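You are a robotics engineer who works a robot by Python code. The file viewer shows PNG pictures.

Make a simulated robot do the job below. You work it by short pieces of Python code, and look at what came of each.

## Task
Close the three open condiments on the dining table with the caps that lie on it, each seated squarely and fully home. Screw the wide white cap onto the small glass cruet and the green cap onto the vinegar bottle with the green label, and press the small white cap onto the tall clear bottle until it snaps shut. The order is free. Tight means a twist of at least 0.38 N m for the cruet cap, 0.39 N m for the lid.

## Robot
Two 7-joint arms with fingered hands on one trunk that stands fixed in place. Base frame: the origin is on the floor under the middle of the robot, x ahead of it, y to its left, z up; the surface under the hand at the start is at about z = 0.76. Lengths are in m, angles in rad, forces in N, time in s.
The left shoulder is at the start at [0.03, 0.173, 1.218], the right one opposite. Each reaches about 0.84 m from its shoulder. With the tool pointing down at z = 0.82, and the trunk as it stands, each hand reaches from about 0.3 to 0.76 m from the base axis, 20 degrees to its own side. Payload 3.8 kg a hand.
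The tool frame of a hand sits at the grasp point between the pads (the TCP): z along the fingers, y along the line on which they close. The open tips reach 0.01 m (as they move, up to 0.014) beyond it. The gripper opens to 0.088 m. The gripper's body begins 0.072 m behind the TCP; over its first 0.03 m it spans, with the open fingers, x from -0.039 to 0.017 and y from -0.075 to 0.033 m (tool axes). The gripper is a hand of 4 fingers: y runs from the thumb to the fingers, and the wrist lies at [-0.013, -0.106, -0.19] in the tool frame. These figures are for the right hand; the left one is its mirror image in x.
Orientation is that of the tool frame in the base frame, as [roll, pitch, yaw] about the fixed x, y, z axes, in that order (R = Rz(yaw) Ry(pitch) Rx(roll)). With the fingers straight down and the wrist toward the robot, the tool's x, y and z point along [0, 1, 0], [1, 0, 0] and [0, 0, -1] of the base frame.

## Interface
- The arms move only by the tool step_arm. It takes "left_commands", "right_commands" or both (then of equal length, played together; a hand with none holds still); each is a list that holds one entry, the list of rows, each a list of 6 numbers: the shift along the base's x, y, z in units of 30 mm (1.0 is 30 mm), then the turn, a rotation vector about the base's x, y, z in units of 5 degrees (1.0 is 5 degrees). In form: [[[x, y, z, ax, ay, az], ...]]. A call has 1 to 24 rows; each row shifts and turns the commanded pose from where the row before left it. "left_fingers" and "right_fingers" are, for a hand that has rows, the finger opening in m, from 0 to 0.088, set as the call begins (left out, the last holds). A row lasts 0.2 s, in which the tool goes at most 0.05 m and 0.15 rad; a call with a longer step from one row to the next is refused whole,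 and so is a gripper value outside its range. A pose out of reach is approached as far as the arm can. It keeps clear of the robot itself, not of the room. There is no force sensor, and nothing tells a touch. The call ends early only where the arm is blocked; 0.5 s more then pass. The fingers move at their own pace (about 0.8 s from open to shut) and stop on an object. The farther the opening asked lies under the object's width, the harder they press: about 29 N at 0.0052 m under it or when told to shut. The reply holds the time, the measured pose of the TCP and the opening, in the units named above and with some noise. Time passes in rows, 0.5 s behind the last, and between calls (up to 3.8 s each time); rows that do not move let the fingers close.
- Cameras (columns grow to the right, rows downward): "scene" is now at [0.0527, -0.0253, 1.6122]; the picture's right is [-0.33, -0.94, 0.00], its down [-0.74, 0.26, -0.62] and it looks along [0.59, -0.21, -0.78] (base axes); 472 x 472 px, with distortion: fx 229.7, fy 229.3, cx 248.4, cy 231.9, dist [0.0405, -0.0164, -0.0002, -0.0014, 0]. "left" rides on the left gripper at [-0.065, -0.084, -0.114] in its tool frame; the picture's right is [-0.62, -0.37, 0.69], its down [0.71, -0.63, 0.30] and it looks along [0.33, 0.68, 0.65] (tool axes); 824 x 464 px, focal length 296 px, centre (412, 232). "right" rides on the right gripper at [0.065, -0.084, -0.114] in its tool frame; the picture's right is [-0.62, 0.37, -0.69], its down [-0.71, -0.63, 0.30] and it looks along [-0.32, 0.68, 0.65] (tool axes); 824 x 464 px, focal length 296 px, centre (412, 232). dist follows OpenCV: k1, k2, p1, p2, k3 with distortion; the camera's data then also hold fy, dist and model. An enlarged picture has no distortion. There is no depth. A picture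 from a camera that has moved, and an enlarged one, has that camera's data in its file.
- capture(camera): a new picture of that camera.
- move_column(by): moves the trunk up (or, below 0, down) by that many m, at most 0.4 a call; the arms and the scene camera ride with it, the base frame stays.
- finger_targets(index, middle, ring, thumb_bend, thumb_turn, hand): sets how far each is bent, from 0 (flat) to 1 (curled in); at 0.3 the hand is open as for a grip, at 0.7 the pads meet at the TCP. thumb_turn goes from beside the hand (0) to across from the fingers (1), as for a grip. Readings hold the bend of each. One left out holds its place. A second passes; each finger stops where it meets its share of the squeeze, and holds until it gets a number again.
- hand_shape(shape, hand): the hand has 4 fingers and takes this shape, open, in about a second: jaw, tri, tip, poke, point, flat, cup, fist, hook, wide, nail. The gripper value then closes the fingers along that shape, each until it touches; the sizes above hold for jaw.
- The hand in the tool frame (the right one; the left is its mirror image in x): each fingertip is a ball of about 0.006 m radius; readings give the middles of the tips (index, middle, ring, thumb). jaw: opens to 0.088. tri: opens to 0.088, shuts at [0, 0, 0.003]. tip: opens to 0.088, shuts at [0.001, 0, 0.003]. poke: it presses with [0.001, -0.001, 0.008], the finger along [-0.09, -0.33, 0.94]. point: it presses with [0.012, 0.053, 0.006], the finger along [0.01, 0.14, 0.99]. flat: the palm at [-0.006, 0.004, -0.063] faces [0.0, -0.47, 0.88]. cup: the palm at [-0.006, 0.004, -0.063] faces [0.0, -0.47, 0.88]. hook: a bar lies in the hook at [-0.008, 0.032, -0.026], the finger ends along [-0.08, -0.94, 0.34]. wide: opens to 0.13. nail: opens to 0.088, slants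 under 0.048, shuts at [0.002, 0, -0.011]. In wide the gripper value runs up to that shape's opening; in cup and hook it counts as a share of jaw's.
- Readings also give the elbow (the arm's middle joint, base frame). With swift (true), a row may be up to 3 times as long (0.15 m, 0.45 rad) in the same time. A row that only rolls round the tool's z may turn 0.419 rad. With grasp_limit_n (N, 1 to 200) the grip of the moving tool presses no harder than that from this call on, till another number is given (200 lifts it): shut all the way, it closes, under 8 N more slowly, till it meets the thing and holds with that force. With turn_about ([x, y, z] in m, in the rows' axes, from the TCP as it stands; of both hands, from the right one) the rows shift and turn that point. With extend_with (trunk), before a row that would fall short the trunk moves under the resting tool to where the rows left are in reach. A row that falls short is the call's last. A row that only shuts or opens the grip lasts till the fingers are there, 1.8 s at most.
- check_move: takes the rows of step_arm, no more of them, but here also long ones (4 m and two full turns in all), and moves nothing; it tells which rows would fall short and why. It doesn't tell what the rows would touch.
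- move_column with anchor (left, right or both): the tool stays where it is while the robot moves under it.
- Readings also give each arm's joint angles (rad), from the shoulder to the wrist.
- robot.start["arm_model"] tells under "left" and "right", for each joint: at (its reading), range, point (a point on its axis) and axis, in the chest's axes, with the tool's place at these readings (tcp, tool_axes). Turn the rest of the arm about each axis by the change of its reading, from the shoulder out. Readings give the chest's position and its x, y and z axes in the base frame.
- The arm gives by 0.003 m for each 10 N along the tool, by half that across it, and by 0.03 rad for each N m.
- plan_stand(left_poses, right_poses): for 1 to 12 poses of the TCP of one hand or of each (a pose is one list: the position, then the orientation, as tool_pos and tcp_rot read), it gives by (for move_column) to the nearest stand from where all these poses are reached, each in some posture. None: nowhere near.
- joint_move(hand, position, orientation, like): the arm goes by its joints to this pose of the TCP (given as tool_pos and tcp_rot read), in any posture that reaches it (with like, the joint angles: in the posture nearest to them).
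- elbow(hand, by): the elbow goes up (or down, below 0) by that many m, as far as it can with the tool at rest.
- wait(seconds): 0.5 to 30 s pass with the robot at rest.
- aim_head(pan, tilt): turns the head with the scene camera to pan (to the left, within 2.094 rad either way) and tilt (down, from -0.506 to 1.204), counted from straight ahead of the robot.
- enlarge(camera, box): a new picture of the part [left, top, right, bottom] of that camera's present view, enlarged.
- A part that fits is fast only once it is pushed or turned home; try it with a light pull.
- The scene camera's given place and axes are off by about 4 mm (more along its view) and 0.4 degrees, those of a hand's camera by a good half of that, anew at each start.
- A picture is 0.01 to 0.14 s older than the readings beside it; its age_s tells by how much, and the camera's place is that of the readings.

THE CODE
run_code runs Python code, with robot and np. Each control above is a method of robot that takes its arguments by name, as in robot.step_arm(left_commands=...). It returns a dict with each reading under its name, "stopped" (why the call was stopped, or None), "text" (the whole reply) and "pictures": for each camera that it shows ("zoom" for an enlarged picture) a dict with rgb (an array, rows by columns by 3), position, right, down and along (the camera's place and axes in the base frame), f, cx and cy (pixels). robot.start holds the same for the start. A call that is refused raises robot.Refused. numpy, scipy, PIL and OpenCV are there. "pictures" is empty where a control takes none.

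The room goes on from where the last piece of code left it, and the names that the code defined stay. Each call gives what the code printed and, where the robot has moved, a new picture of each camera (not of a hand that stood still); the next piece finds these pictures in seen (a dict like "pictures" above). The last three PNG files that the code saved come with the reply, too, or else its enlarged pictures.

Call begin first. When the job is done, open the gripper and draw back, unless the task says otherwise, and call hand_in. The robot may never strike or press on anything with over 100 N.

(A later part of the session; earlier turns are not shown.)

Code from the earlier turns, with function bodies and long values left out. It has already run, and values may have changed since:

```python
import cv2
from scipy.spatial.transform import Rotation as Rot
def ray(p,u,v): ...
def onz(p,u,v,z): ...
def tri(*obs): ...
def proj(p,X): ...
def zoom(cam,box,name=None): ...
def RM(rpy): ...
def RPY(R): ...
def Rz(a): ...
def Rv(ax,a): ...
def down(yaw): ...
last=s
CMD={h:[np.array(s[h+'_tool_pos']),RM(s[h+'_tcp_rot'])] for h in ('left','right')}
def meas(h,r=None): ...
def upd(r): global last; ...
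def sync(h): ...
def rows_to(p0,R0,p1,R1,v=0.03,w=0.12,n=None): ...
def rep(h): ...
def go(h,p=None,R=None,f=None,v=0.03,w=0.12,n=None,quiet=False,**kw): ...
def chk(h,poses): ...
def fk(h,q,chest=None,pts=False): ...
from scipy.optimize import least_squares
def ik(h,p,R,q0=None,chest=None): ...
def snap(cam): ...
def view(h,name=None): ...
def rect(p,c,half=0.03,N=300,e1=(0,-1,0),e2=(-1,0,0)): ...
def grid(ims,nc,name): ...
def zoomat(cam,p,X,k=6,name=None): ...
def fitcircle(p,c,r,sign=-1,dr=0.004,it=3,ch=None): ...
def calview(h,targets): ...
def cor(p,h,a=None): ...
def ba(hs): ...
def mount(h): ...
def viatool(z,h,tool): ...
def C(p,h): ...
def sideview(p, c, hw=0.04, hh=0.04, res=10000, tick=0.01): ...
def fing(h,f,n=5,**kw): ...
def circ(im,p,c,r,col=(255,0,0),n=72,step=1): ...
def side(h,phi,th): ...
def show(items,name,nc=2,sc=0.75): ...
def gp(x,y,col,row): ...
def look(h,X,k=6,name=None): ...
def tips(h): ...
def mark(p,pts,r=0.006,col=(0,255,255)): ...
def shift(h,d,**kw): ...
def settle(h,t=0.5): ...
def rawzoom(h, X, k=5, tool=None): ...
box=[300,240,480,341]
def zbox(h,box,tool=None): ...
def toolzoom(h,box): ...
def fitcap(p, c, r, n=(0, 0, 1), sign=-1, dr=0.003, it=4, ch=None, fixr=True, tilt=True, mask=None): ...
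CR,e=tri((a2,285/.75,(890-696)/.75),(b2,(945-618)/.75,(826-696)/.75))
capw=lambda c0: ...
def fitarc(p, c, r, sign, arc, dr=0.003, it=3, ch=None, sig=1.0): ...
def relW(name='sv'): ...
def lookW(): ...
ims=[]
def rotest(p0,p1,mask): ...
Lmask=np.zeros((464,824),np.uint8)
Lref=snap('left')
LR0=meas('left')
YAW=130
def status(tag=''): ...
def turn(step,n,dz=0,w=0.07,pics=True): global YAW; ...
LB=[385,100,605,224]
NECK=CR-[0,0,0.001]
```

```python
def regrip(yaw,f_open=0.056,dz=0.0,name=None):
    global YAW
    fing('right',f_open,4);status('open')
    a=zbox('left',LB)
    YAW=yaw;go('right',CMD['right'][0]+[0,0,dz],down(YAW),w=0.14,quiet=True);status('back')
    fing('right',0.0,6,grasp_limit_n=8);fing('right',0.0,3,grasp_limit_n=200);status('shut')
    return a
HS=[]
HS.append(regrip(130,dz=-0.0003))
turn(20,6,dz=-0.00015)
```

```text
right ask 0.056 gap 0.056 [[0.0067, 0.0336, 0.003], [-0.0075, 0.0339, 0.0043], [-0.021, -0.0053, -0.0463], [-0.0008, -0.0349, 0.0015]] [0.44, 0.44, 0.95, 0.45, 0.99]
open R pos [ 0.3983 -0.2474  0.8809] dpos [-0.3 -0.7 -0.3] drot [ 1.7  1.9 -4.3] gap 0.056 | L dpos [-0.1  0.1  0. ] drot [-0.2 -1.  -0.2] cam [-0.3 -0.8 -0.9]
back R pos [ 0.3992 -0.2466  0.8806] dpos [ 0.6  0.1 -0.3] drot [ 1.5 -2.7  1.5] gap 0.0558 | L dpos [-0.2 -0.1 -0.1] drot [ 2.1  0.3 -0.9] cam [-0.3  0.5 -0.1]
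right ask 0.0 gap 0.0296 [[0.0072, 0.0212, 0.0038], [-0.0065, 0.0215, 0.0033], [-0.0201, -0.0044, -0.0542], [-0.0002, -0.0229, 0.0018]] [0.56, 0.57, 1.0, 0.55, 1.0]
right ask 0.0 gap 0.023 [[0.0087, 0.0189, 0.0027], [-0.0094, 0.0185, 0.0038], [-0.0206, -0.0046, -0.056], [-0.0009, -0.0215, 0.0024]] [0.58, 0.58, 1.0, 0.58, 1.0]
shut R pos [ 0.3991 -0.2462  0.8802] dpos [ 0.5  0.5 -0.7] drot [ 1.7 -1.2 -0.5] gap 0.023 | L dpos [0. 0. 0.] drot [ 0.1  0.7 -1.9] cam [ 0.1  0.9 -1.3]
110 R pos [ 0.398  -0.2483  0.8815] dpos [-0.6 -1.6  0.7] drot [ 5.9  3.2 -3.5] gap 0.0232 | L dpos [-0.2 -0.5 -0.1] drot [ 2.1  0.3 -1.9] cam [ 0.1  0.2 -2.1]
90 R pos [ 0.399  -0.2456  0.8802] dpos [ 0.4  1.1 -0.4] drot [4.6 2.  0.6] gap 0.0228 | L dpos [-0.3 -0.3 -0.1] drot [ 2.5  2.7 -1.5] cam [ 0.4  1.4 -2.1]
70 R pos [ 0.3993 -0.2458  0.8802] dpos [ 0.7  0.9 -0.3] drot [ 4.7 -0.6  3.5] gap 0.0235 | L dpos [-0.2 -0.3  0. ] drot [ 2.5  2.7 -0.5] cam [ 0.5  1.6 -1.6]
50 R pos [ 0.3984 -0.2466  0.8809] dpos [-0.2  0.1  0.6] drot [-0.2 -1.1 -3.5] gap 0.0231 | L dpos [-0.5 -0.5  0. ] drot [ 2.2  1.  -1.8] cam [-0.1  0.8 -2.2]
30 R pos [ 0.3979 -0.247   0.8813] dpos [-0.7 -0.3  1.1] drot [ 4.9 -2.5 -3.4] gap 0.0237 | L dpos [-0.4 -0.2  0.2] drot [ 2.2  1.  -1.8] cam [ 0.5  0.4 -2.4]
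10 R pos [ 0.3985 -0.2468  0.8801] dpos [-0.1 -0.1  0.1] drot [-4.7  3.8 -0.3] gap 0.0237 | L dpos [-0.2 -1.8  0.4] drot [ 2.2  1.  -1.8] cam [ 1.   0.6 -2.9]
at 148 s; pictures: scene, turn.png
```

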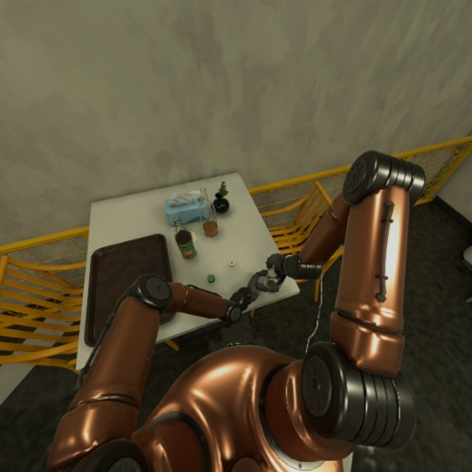

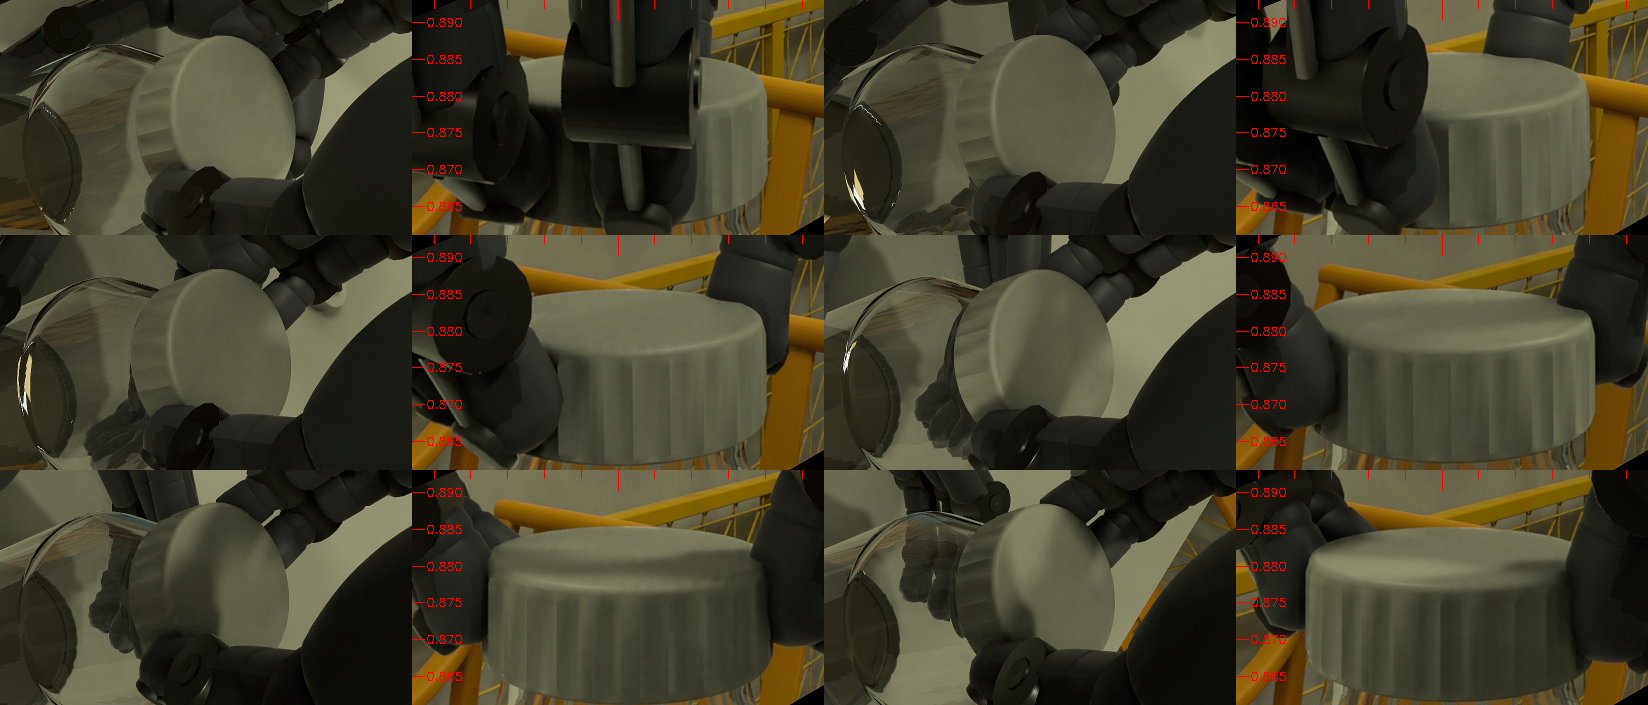

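```python
def status(tag=''):
    p,R=meas('right');e=Rot.from_matrix(R@CMD['right'][1].T).as_rotvec()*1e3
    pl,Rl=meas('left');el=Rot.from_matrix(Rl@LR0[1].T).as_rotvec()*1e3;cam=rotest(Lref,snap('left'),Lmask)
    print(tag,'R z %.4f'%p[2],'dpos',np.round((p-CMD['right'][0])*1e3,1),'drot',np.round(e,1),'gap',last['right_finger_gap'],'| L dpos',np.round((pl-LR0[0])*1e3,1),'drot',np.round(el,1),'cam',cam)
    return cam[2]
def turn(step,n,dz=0,w=0.07,lim=-7,keep=6):
    global YAW
    ims=[]
    for i in range(n):
        YAW-=step;r=go('right',CMD['right'][0]+[0,0,dz],down(YAW),w=w,quiet=True);t=status(YAW)
        b=zoom('right',box);a=zbox('left',LB);sv=sideview(a,NECK,0.028,0.016,7360,0.005)
        ims+=[cv2.resize(b['rgb'],(412,235),interpolation=cv2.INTER_AREA),cv2.resize(sv,(412,235))]
        if r.get('stopped') or t<lim: break
    ims=ims[-2*keep:];grid(ims,4 if len(ims)>6 else 2,'turn')
NECK=CR-[0,0,0.003]
HS.append(regrip(130,dz=-0.0002))
turn(10,12,dz=-0.00008)
```

```text
right ask 0.056 gap 0.0556 [[0.0071, 0.0341, 0.0034], [-0.0083, 0.0336, 0.0042], [-0.0215, -0.0066, -0.0459], [-0.0004, -0.0347, 0.0026]] [0.45, 0.44, 0.95, 0.45, 0.99]
open R z 0.8811 dpos [-0.6 -0.7  1.1] drot [-4.9  4.8 -0.3] gap 0.0556 | L dpos [ 0.2 -1.3  0.5] drot [2.2 1.  0.2] cam [ 0.3  0.3 -0.8]
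back R z 0.8808 dpos [ 0.7 -0.1  1. ] drot [ 4.   0.8 -3.5] gap 0.0559 | L dpos [ 0.  -1.6  0.6] drot [2.2 1.  0.2] cam [ 0.2  0.3 -0.9]
right ask 0.0 gap 0.0295 [[0.0079, 0.0192, 0.0031], [-0.0083, 0.0207, 0.0037], [-0.0211, -0.0058, -0.0524], [-0.0007, -0.0236, 0.0028]] [0.57, 0.56, 1.0, 0.56, 1.0]
right ask 0.0 gap 0.0268 [[0.0063, 0.0197, 0.0029], [-0.0094, 0.0188, 0.003], [-0.0209, -0.0036, -0.0543], [0.0014, -0.0206, 0.0025]] [0.58, 0.57, 1.0, 0.56, 1.0]
shut R z 0.8803 dpos [ 0.4 -0.   0.5] drot [ 7.5 -0.3 -5.5] gap 0.0268 | L dpos [-0.4 -0.5  0.7] drot [2.2 1.  0.2] cam [ 0.2  0.5 -0.7]
120 R z 0.8799 dpos [0.3 1.4 0.2] drot [ 3.7  6.8 -0. ] gap 0.0231 | L dpos [-0.4 -0.5  0.9] drot [ 0.5  3.  -3.5] cam [-0.5  2.3 -2.8]
110 R z 0.8797 dpos [-0.2  1.7  0.1] drot [1.7 2.8 9.5] gap 0.0227 | L dpos [-0.7 -0.6  0.9] drot [ 0.5  3.  -8.5] cam [-1.2  2.5 -6.8]
100 R z 0.8810 dpos [-0.8  0.8  1.4] drot [ 4.3  1.8 12.1] gap 0.0227 | L dpos [-0.4 -2.4 -0.4] drot [  0.8   4.4 -14.2] cam [ -0.6   2.9 -12.1]
at 160 s; pictures: scene, right, turn.png
```

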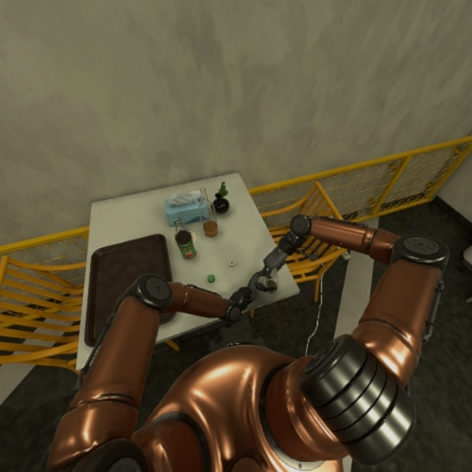

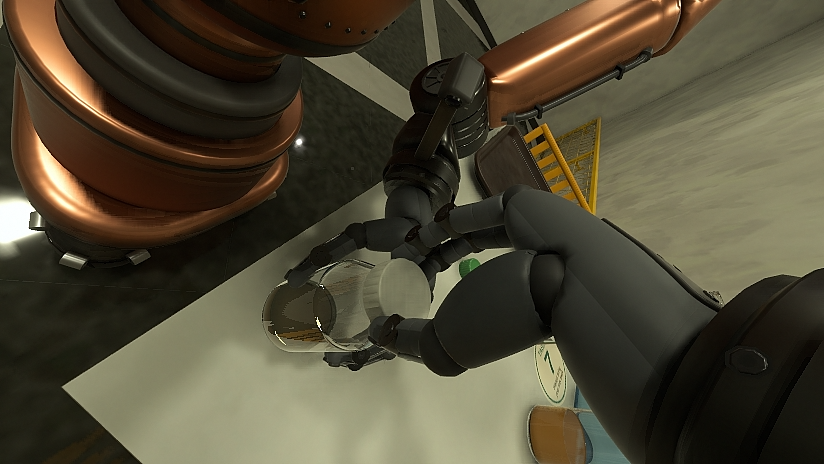

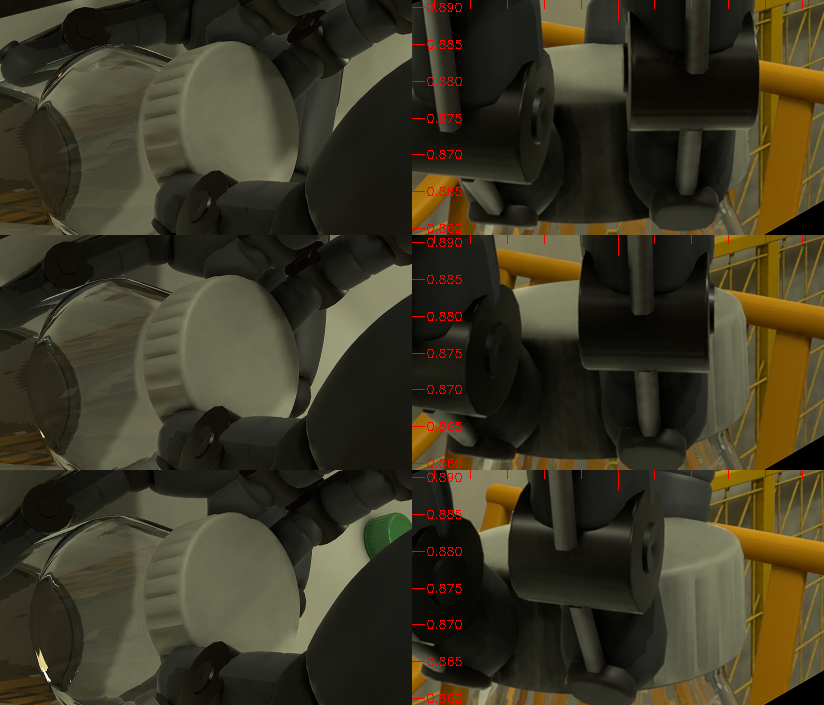

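```python
turn(4,4,lim=-17.5)
print(last['left_fingertips'],last['right_fingertips'])
```

```text
96 R z 0.8809 dpos [-0.5  0.4  1.3] drot [ 9.5  1.1 10.9] gap 0.0227 | L dpos [-0.3 -2.5 -0.5] drot [  1.5   2.5 -14.5] cam [  0.3   3.7 -12.9]
92 R z 0.8798 dpos [-1.5 -0.4  0.2] drot [ 5.7 -1.8 17.7] gap 0.0224 | L dpos [-0.6 -2.8 -0.3] drot [  1.5   2.5 -16.5] cam [  0.3   3.6 -15. ]
88 R z 0.8812 dpos [1.1 1.8 1.6] drot [13.5 -3.4  8.3] gap 0.0237 | L dpos [-3.3 -3.2 -1.6] drot [  3.1   0.5 -14.8] cam [  1.7   1.8 -14.9]
84 R z 0.8814 dpos [0.9 1.8 1.8] drot [18.3 -3.9  7.1] gap 0.0229 | L dpos [-3.5 -3.1 -1.8] drot [  2.1   0.3 -13.9] cam [  1.6   1.3 -12.7]
[[-0.0058, 0.0207, 0.0019], [0.0087, 0.0239, 0.0025], [0.0233, 0.0275, -0.0001], [-0.0015, -0.0233, 0.0028]] [[0.007, 0.0188, 0.0032], [-0.008, 0.0211, 0.0042], [-0.0203, -0.0035, -0.0552], [0.0007, -0.0214, 0.0022]]
at 162 s; pictures: scene, right, turn.png
```

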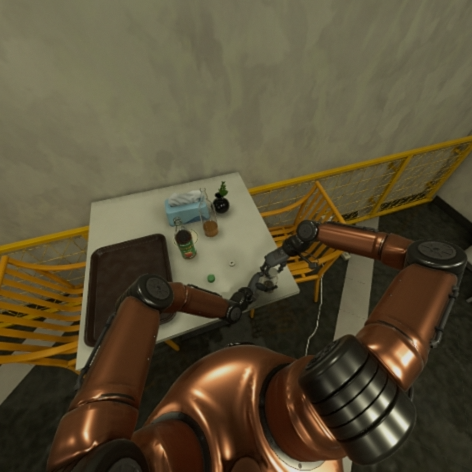

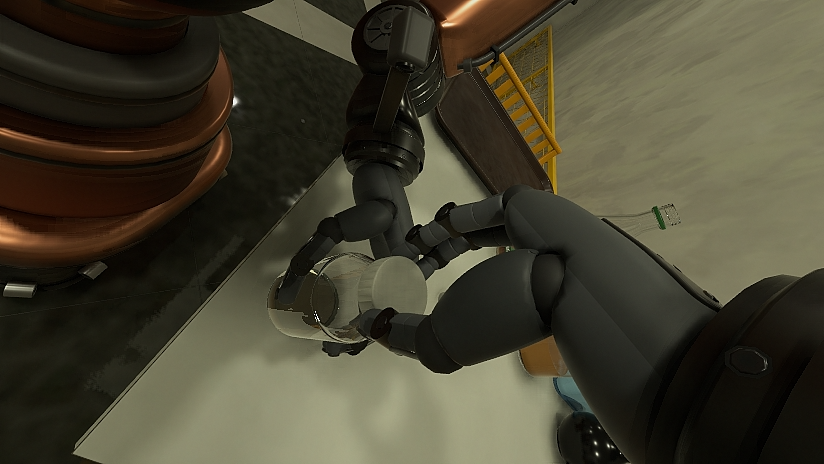

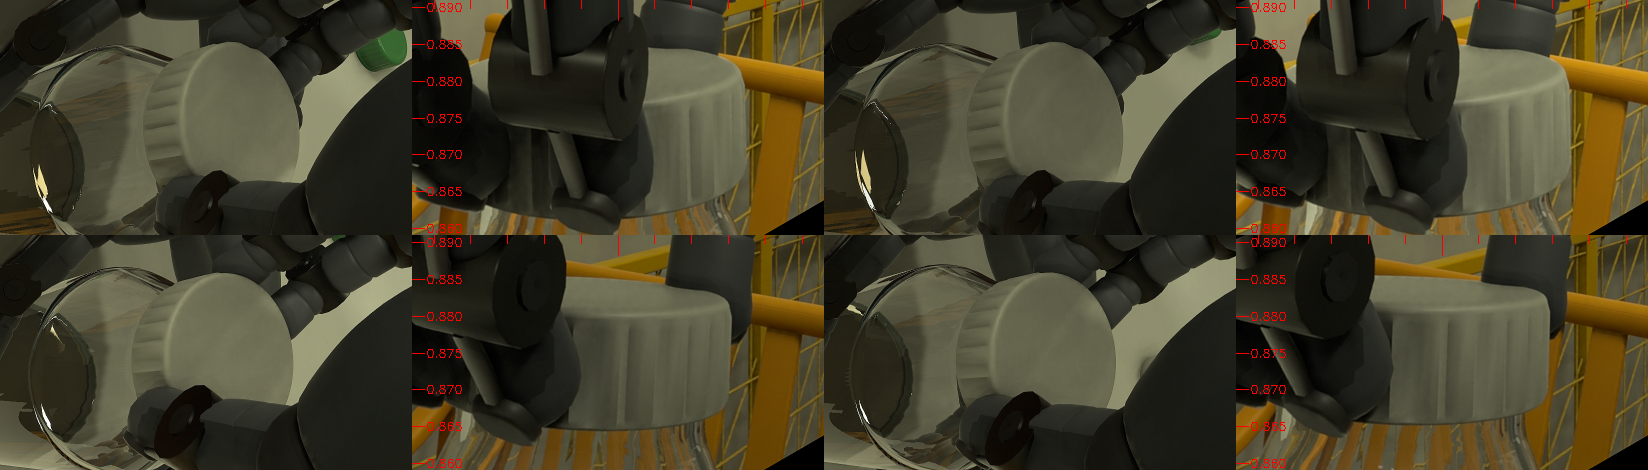

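```python
a0=snap('left')
fing('right',0.056,5);status('open')
a1=snap('left');b1=snap('right')
grid([a0['rgb'],a1['rgb']],1,'g');print(last['left_fingertips'],last['left_bend'])
```

```text
right ask 0.056 gap 0.0554 [[0.0067, 0.0341, 0.0026], [-0.0069, 0.0341, 0.004], [-0.0212, -0.0062, -0.047], [-0.0006, -0.0356, 0.0019]] [0.45, 0.44, 0.95, 0.45, 0.99]
open R z 0.8826 dpos [ 0.  -0.5  3. ] drot [ 4.7  0.5 -0.9] gap 0.0554 | L dpos [ 0.3 -0.2 -0.6] drot [ 1.5  3.2 -2.4] cam [-0.7  2.  -0.7]
[[-0.0029, 0.0213, 0.0015], [0.0089, 0.0232, 0.0016], [0.0233, 0.0275, -0.0001], [-0.0015, -0.0233, 0.0028]] [0.57, 0.55, 0.52, 0.54, 1.0]
at 164 s; pictures: scene, right, g.png
```

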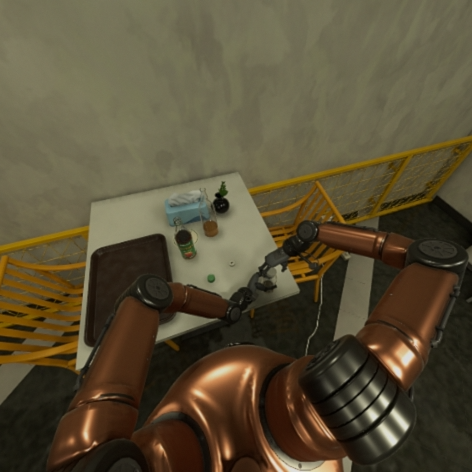

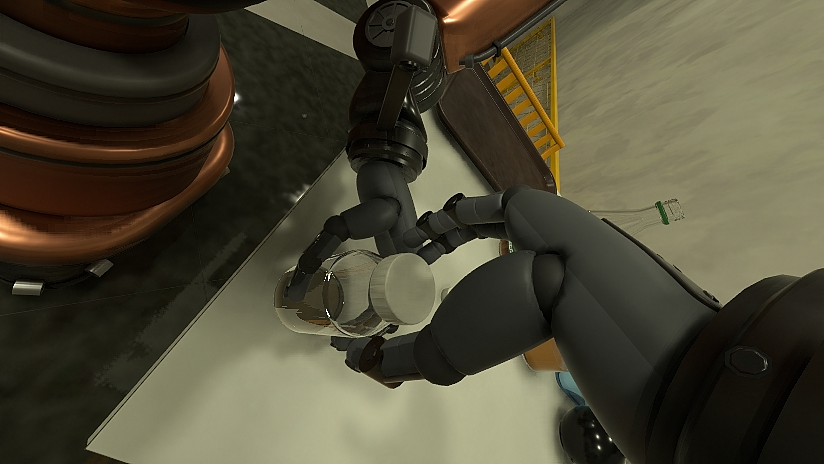

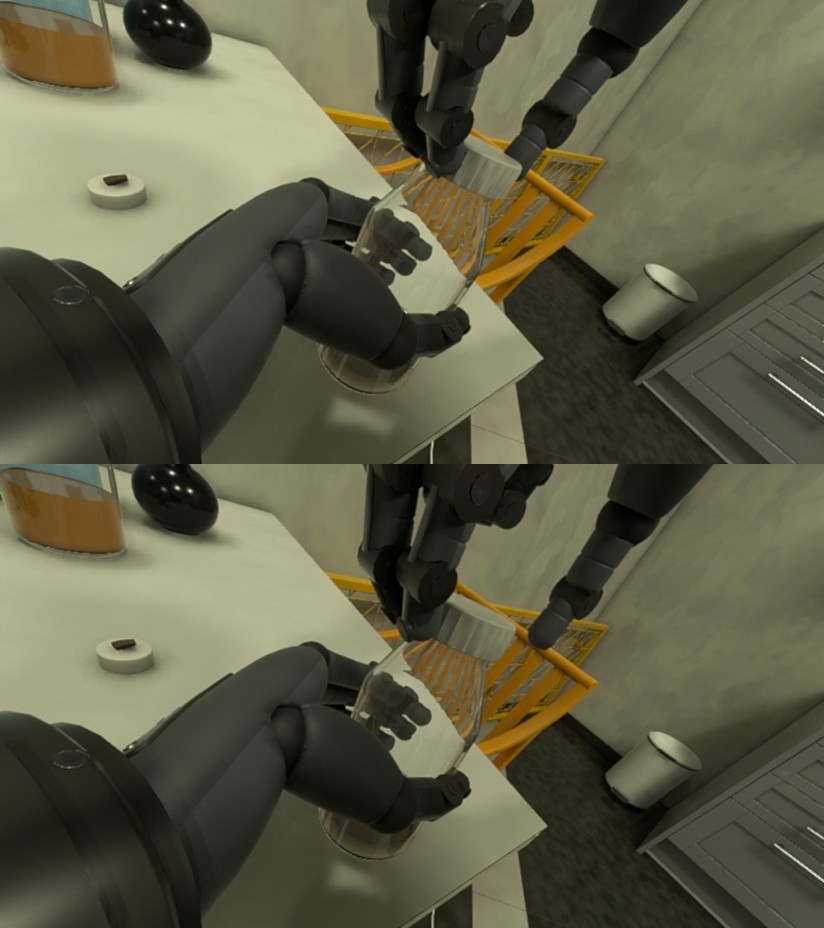

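```python
fing('right',0.072,3)
shift('right',[0,0,0.035],v=0.01,quiet=True)
fing('left',0.0,3,grasp_limit_n=8)
a0=snap('left')
fing('left',0.05,4)
a1=snap('left')
fing('left',0.06,4)
fing('left',0.075,4);upd(robot.wait(seconds=1))
a2=snap('left')
grid([a0['rgb'][80:420,260:600],a1['rgb'][80:420,260:600],a2['rgb'][80:420,260:600]],3,'g')
```

```text
right ask 0.072 gap 0.0713 [[0.0069, 0.0417, 0.0027], [-0.0076, 0.042, 0.0045], [-0.0212, -0.0062, -0.047], [0.0003, -0.0421, 0.002]] [0.37, 0.37, 0.95, 0.38, 0.98]
left ask 0.0 gap 0.0375 [[-0.0053, 0.022, 0.0034], [0.0088, 0.0239, 0.0018], [0.0233, 0.0275, -0.0001], [0.0002, -0.0247, 0.0017]] [0.56, 0.54, 0.51, 0.52, 1.0]
left ask 0.05 gap 0.0495 [[-0.0049, 0.0299, 0.0029], [0.008, 0.0303, 0.0036], [0.0228, 0.0312, -0.0001], [0.0003, -0.0319, 0.0021]] [0.48, 0.47, 0.48, 0.47, 1.0]
left ask 0.06 gap 0.0588 [[-0.0051, 0.0363, 0.0032], [0.01, 0.0364, 0.0043], [0.023, 0.0356, -0.0008], [0.0002, -0.0367, 0.0023]] [0.43, 0.43, 0.43, 0.44, 0.99]
left ask 0.075 gap 0.0744 [[-0.0047, 0.0433, 0.0027], [0.0107, 0.0426, 0.0045], [0.0228, 0.0439, 0.0004], [-0.0003, -0.0434, 0.0023]] [0.37, 0.36, 0.36, 0.36, 0.98]
at 173 s; pictures: scene, right, left, g.png
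```

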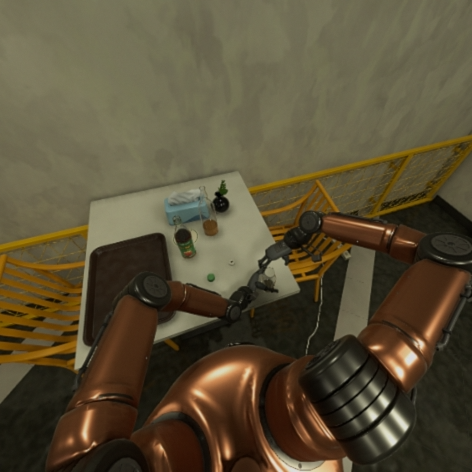

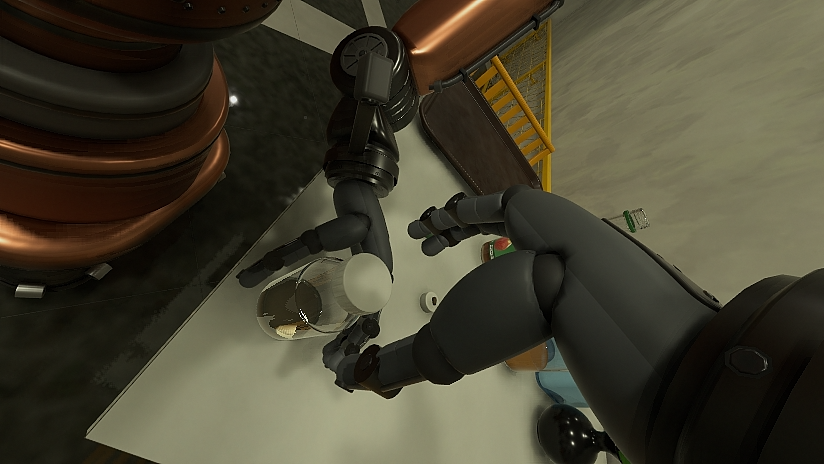

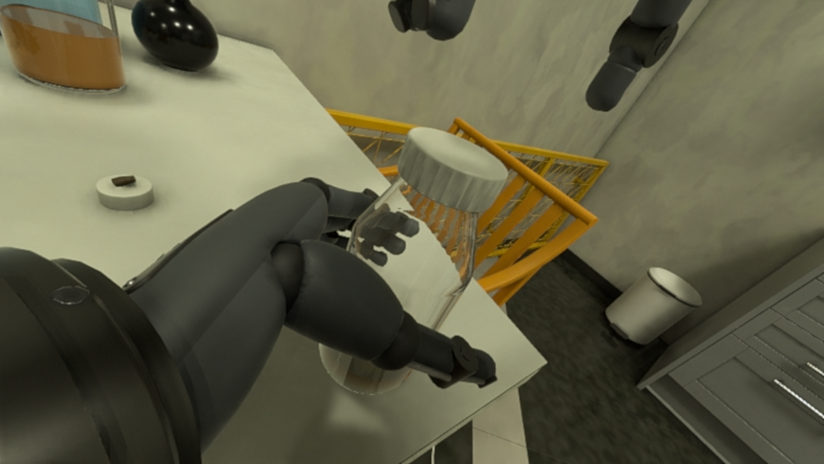

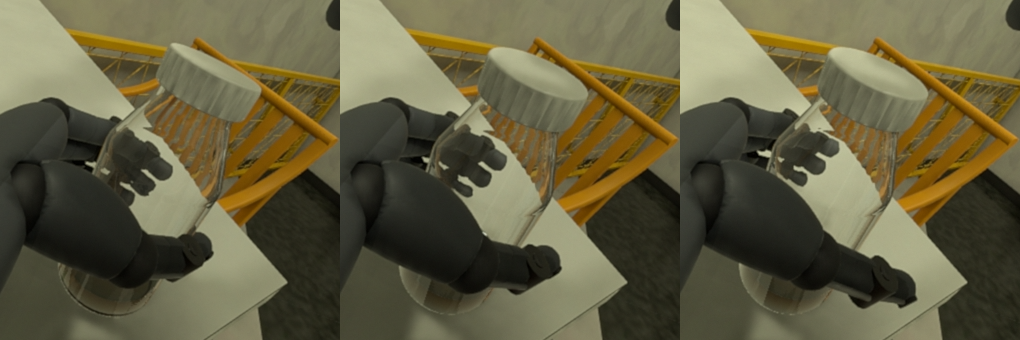

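```python
vr=C(snap('right'),'right');vl=C(snap('left'),'left')
X,e=tri((vr,368,282),(vl,459,154));print(X,e)
b=look('right',X,5);c,tl,e=fitcap(b,X,0.01858,tilt=False);print(c,e);c2,r2,e2,_=fitcircle(b,np.r_[X[:2],0.8795],0.01858);print(c2,r2,e2)
pl,Rl=meas('left');print('axis in left tool',Rl.T@(np.r_[X[:2],0.812]-pl))
LB=[360,95,580,219]
a0=zbox('left',LB)
fing('left',0.0,6,grasp_limit_n=6)
fing('left',0.0,5,grasp_limit_n=200)
a1=zbox('left',LB);b1=look('right',X-[0,0,0.03],3)
cs=[(c2,0.0186)]
show([(a0,cs),(b,cs),(a1,cs),(b1,cs+[(np.r_[c2[:2],0.7605],0.027)])],'g')
```

```text
[ 0.4008 -0.2337  0.8799] [0.0001, 0.0001]
[ 0.401  -0.2337  0.8807] 0.09754842443517736
[ 0.4016 -0.2329  0.8795] 0.018718838006961294 0.12104789040092746
axis in left tool [ 0.0056 -0.0002 -0.0173]
left ask 0.0 gap 0.0345 [[-0.005, 0.019, 0.0033], [0.0096, 0.0219, 0.0026], [0.0222, 0.0274, 0.0009], [0.0005, -0.0276, 0.0023]] [0.58, 0.56, 0.51, 0.5, 1.0]
left ask 0.0 gap 0.0315 [[-0.0054, 0.0164, 0.0003], [0.0089, 0.0173, 0.0025], [0.0232, 0.0244, 0.0005], [-0.0005, -0.0208, -0.0003]] [0.63, 0.61, 0.54, 0.5, 1.0]
at 177 s; pictures: scene, left, g.png
```

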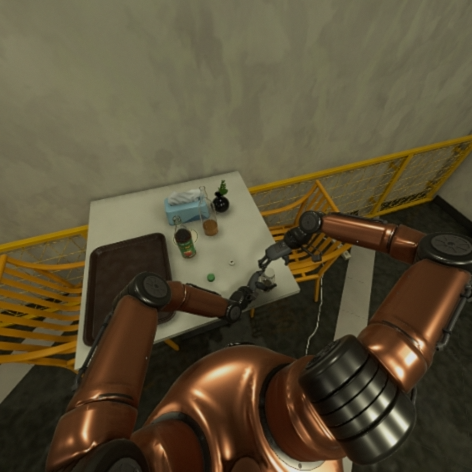

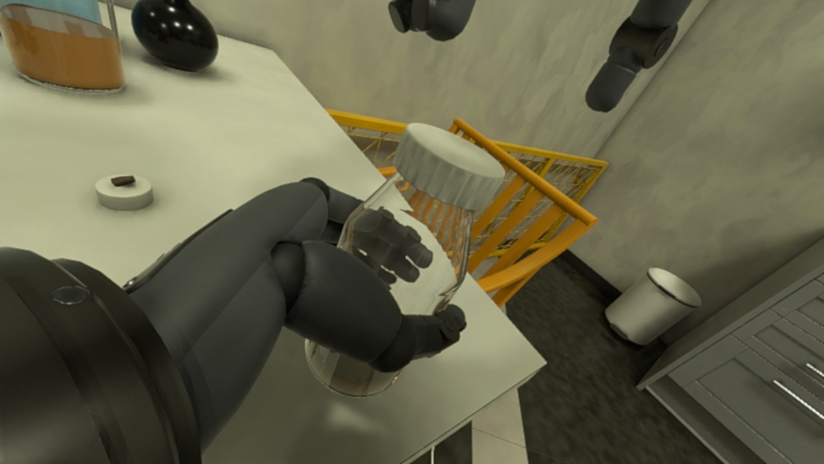

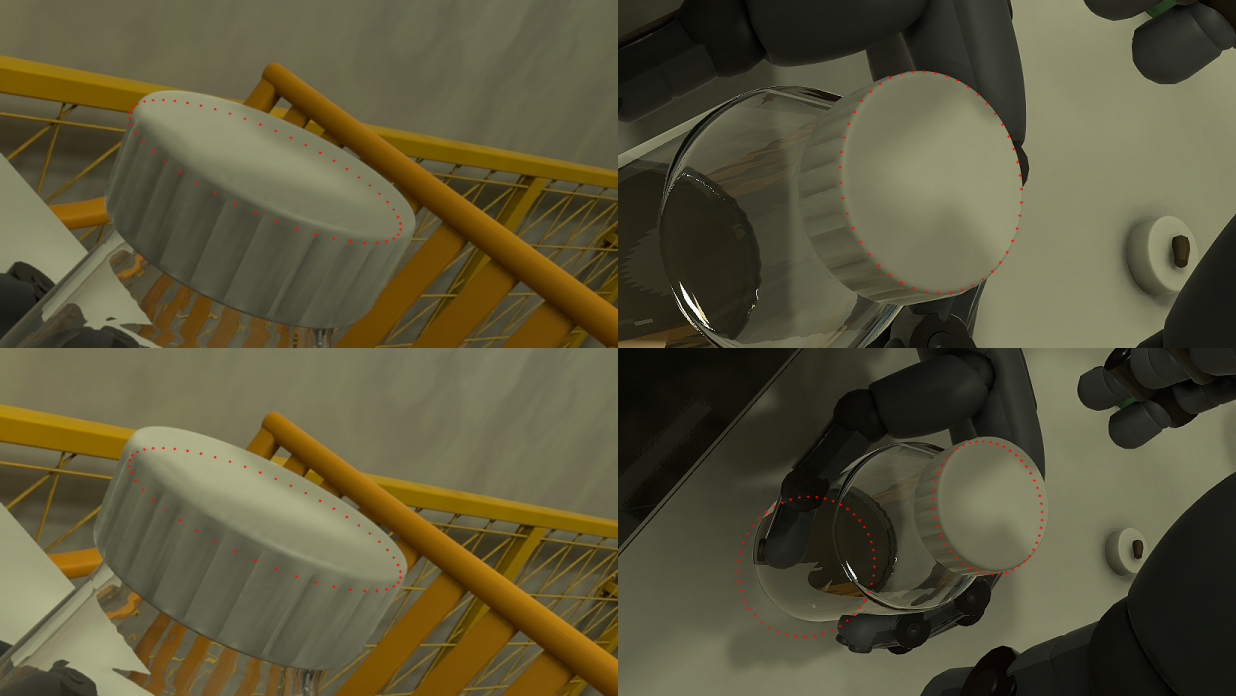

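```python
def pivot(h,pt,Rr,**kw):
    p,R=CMD[h];return go(h,np.array(pt)+Rr@(p-np.array(pt)),Rr@R,**kw)
yv=CMD['left'][1][:,1]
pivot('left',[0.398,-0.252,0.7605],Rv(yv,-3.5),w=0.02);settle('left')
print(CMD['left'][1][:,2])
vr=C(snap('right'),'right');vl=C(snap('left'),'left')
b=look('right',X+[0,0.007,0],5);c2,r2,e2,_=fitcircle(b,np.r_[X[:2]+[0,0.008],0.880],0.01858);print(c2,r2,e2)
a1=zbox('left',LB);b1=look('right',c2-[0,0,0.04],3)
cs=[(c2,0.0186)]
show([(a1,cs),(b1,cs+[(np.r_[c2[:2],0.7605],0.027)])],'g',nc=1,sc=1)
```

```text
left pos [ 0.3972 -0.2496  0.8109] err mm [-1.2 -0.2 -0.5] rot err mrad [1.  1.1 0.3] gap 0.0313 q [0.063, 1.892, 0.318, 1.4, -0.937, -0.855, 0.85]
left pos [ 0.3972 -0.2495  0.8107] err mm [-1.2 -0.1 -0.7] rot err mrad [1.3 2.8 0.6] gap 0.0313 q [0.063, 1.892, 0.318, 1.4, -0.937, -0.853, 0.85]
[-0.1665 -0.9443 -0.284 ]
[ 0.403  -0.2252  0.88  ] 0.018694252114818195 0.07910172369808045
at 178 s; pictures: scene, left, g.png
```

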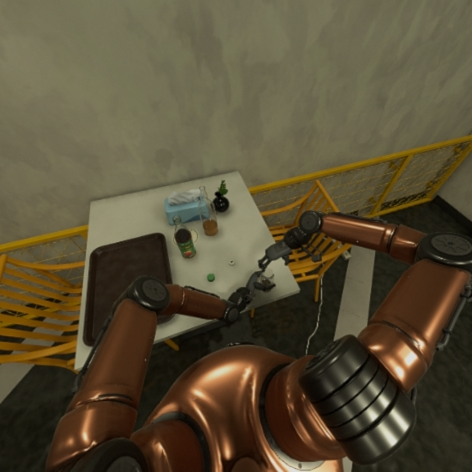

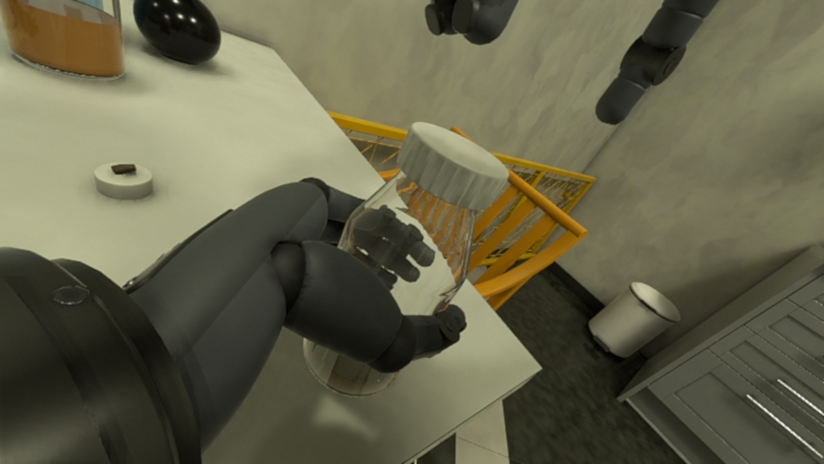

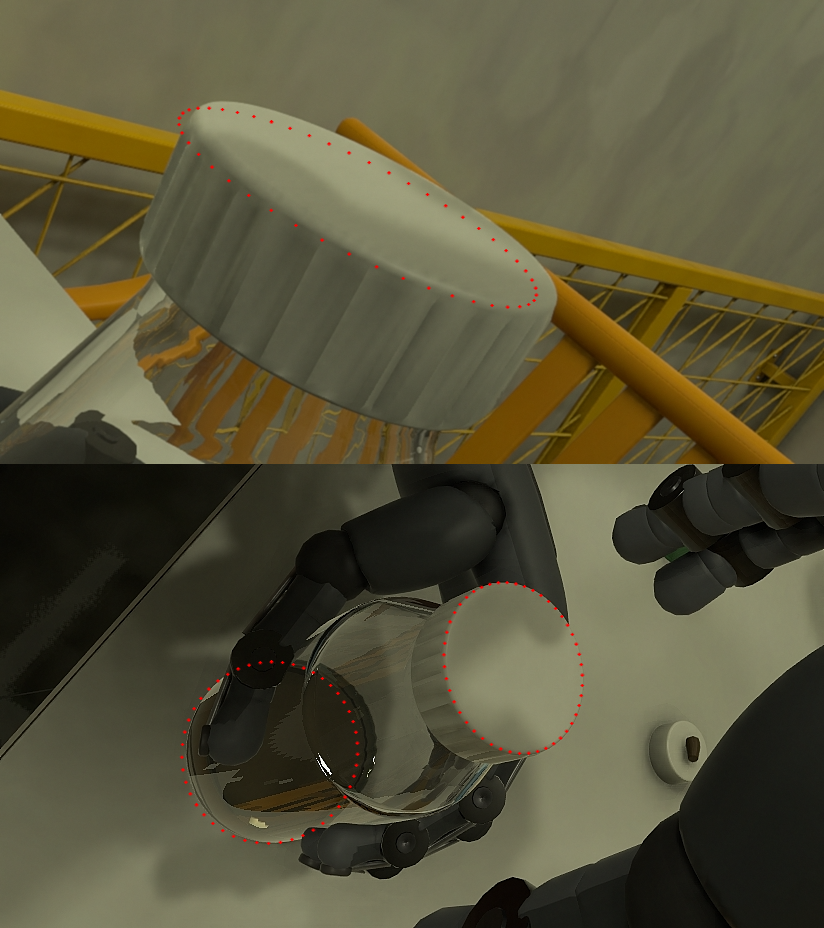

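```python
YAW=80;pc=np.array([0.4018,-0.2256,0.8795])
go('right',pc+[0,0,0.03],down(YAW),f=0.056,v=0.01,quiet=True)
go('right',pc,v=0.008);settle('right')
Lmask=np.zeros((464,824),np.uint8);Lmask[240:460,590:820]=255
Lref=snap('left');LR0=meas('left');NECK=np.r_[pc[:2],0.8755];LB=[345,95,565,219]
fing('right',0.0,6,grasp_limit_n=8);fing('right',0.0,3,grasp_limit_n=200);status('shut')
turn(3,8,lim=-17.5,keep=8,w=0.03)
```

```text
right pos [ 0.4029 -0.2246  0.8816] err mm [1.1 1.  2.1] rot err mrad [ 3.1  2.5 -1.1] gap 0.0546 q [1.229, 1.253, 1.0, 1.868, -1.08, 0.74, -1.133]
right pos [ 0.4027 -0.2246  0.8817] err mm [0.9 1.  2.2] rot err mrad [ 3.1  2.5 -1.1] gap 0.0546 q [1.229, 1.253, 1.0, 1.869, -1.08, 0.74, -1.131]
right ask 0.0 gap 0.0301 [[0.0069, 0.0198, 0.0029], [-0.0085, 0.0201, 0.0027], [-0.0212, -0.0041, -0.0537], [0.0001, -0.0226, 0.0028]] [0.57, 0.57, 1.0, 0.55, 1.0]
right ask 0.0 gap 0.0234 [[0.0066, 0.0192, 0.0026], [-0.008, 0.0197, 0.0028], [-0.0206, -0.0037, -0.0548], [0.0, -0.0224, 0.003]] [0.58, 0.58, 1.0, 0.56, 1.0]
shut R z 0.8818 dpos [0.6 0.5 2.3] drot [ 3.1  2.5 -1.1] gap 0.0234 | L dpos [0.3 0.3 0.4] drot [-0.  0. -2.] cam [-0.   1.3 -0.9]
77 R z 0.8813 dpos [1.7 0.1 1.8] drot [ 2.4 -5.7 -1.7] gap 0.0233 | L dpos [0.2 0.2 0.3] drot [-0.  0. -2.] cam [ 0.9  1.9 -1.8]
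74 R z 0.8812 dpos [1.8 0.2 1.7] drot [4.3 1.9 0.7] gap 0.0228 | L dpos [0.3 0.  0.6] drot [ 1.3  1.5 -3.8] cam [ 0.4  2.1 -3.2]
71 R z 0.8803 dpos [-0.1  1.6  0.8] drot [6.  3.2 4. ] gap 0.0221 | L dpos [0.2 0.4 0.5] drot [-0.6  2.4 -6.7] cam [ 0.5  2.7 -4.5]
68 R z 0.8803 dpos [-0.6  1.1  0.8] drot [ 3.3 -1.3  4.4] gap 0.0221 | L dpos [ 0.2 -0.4  0.7] drot [-0.6  2.7 -8.6] cam [ 0.4  4.8 -6.1]
65 R z 0.8791 dpos [ 0.3  0.5 -0.4] drot [ 5.3  3.1 14.7] gap 0.0225 | L dpos [2.2 0.5 2.7] drot [ -1.    6.2 -13.1] cam [ 0.9  5.3 -9.5]
62 R z 0.8803 dpos [0.2 2.1 0.8] drot [ 3.1 -6.1 14.1] gap 0.0224 | L dpos [1.8 0.8 2.8] drot [ -2.2   5.  -13.3] cam [  0.9   3.4 -13.4]
59 R z 0.8808 dpos [0.1 1.1 1.3] drot [ 4.7 -5.1 14.5] gap 0.0225 | L dpos [2.2 1.  3. ] drot [ -0.2   4.7 -15.3] cam [  2.5   3.8 -14.5]
56 R z 0.8810 dpos [0.1 0.4 1.5] drot [ 3.8 -2.5 14.8] gap 0.0224 | L dpos [1.7 0.8 2.4] drot [  2.7   4.2 -18.3] cam [  3.5   4.2 -16.4]
at 192 s; pictures: scene, right, turn.png
```

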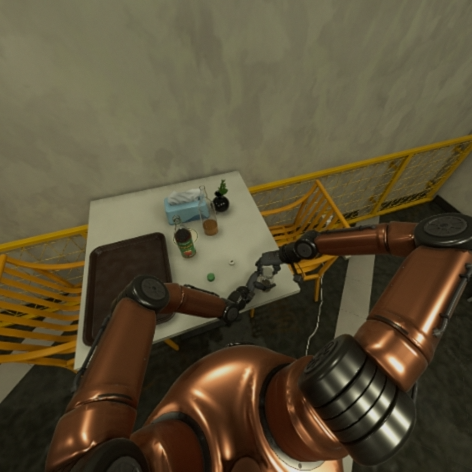

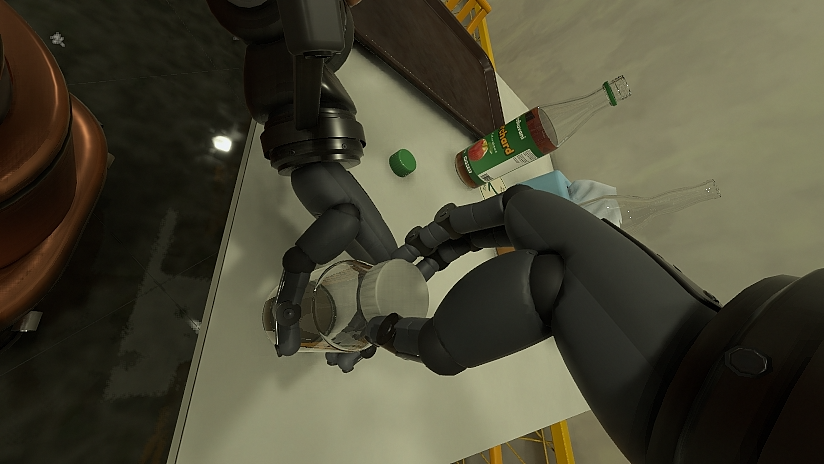

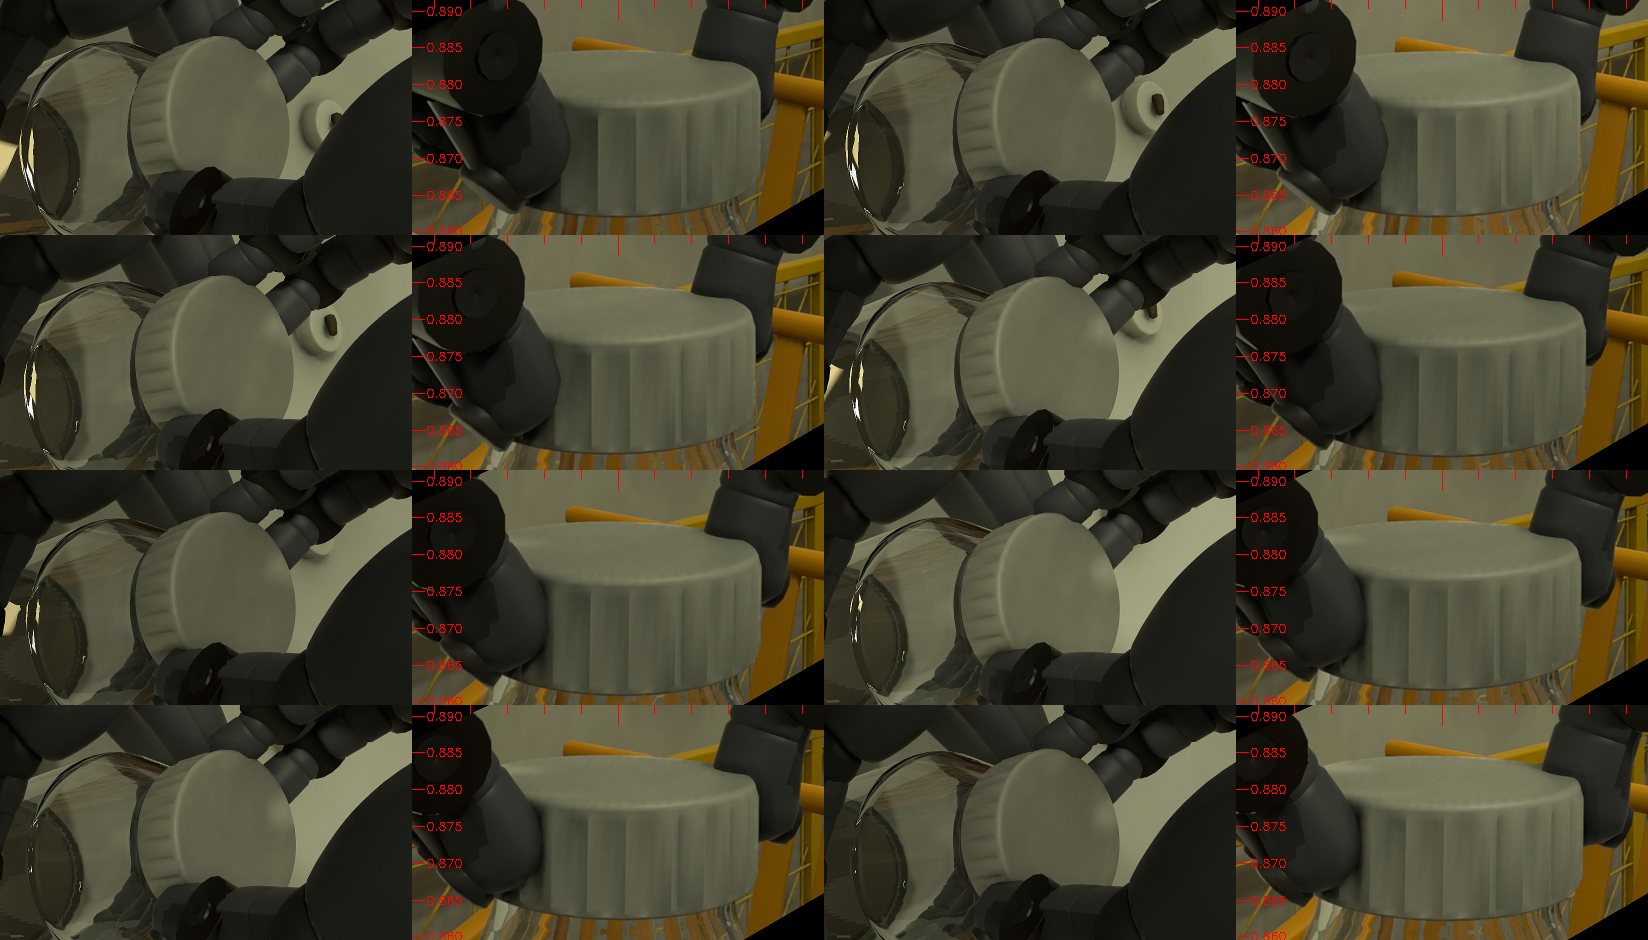

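```python
turn(3,2,lim=-17.5,keep=8,w=0.03)
fing('right',0.06,5);status('open')
shift('right',[0,0,0.04],v=0.01,quiet=True)
a1=zbox('left',LB);vl=snap('left')
grid([sideview(a1,NECK,0.03,0.02,12000,0.005)],1,'sv')
```

```text
53 R z 0.8805 dpos [-2.9  1.   1. ] drot [ 1.7 -3.7 18.2] gap 0.0219 | L dpos [0.  0.4 1.3] drot [  2.5   2.5 -19.6] cam [  3.4   3.4 -17.3]
50 R z 0.8819 dpos [-1.2  0.   2.4] drot [ 0.2 -5.4 17.5] gap 0.0218 | L dpos [-0.3  0.2  1.3] drot [  3.4   2.3 -19.6] cam [  2.4   0.6 -18.5]
right ask 0.06 gap 0.0583 [[0.0069, 0.036, 0.0026], [-0.0065, 0.036, 0.0047], [-0.0197, -0.0062, -0.047], [-0.0008, -0.0369, 0.0011]] [0.43, 0.43, 0.95, 0.44, 0.99]
open R z 0.8832 dpos [ 0.5 -1.9  3.7] drot [-3.  -2.7  2.5] gap 0.0583 | L dpos [-0.1  0.7  0.8] drot [-1.9  0.6  0. ] cam [ 0.4  1.  -0.4]
at 198 s; pictures: scene, right, turn.png, sv.png
```

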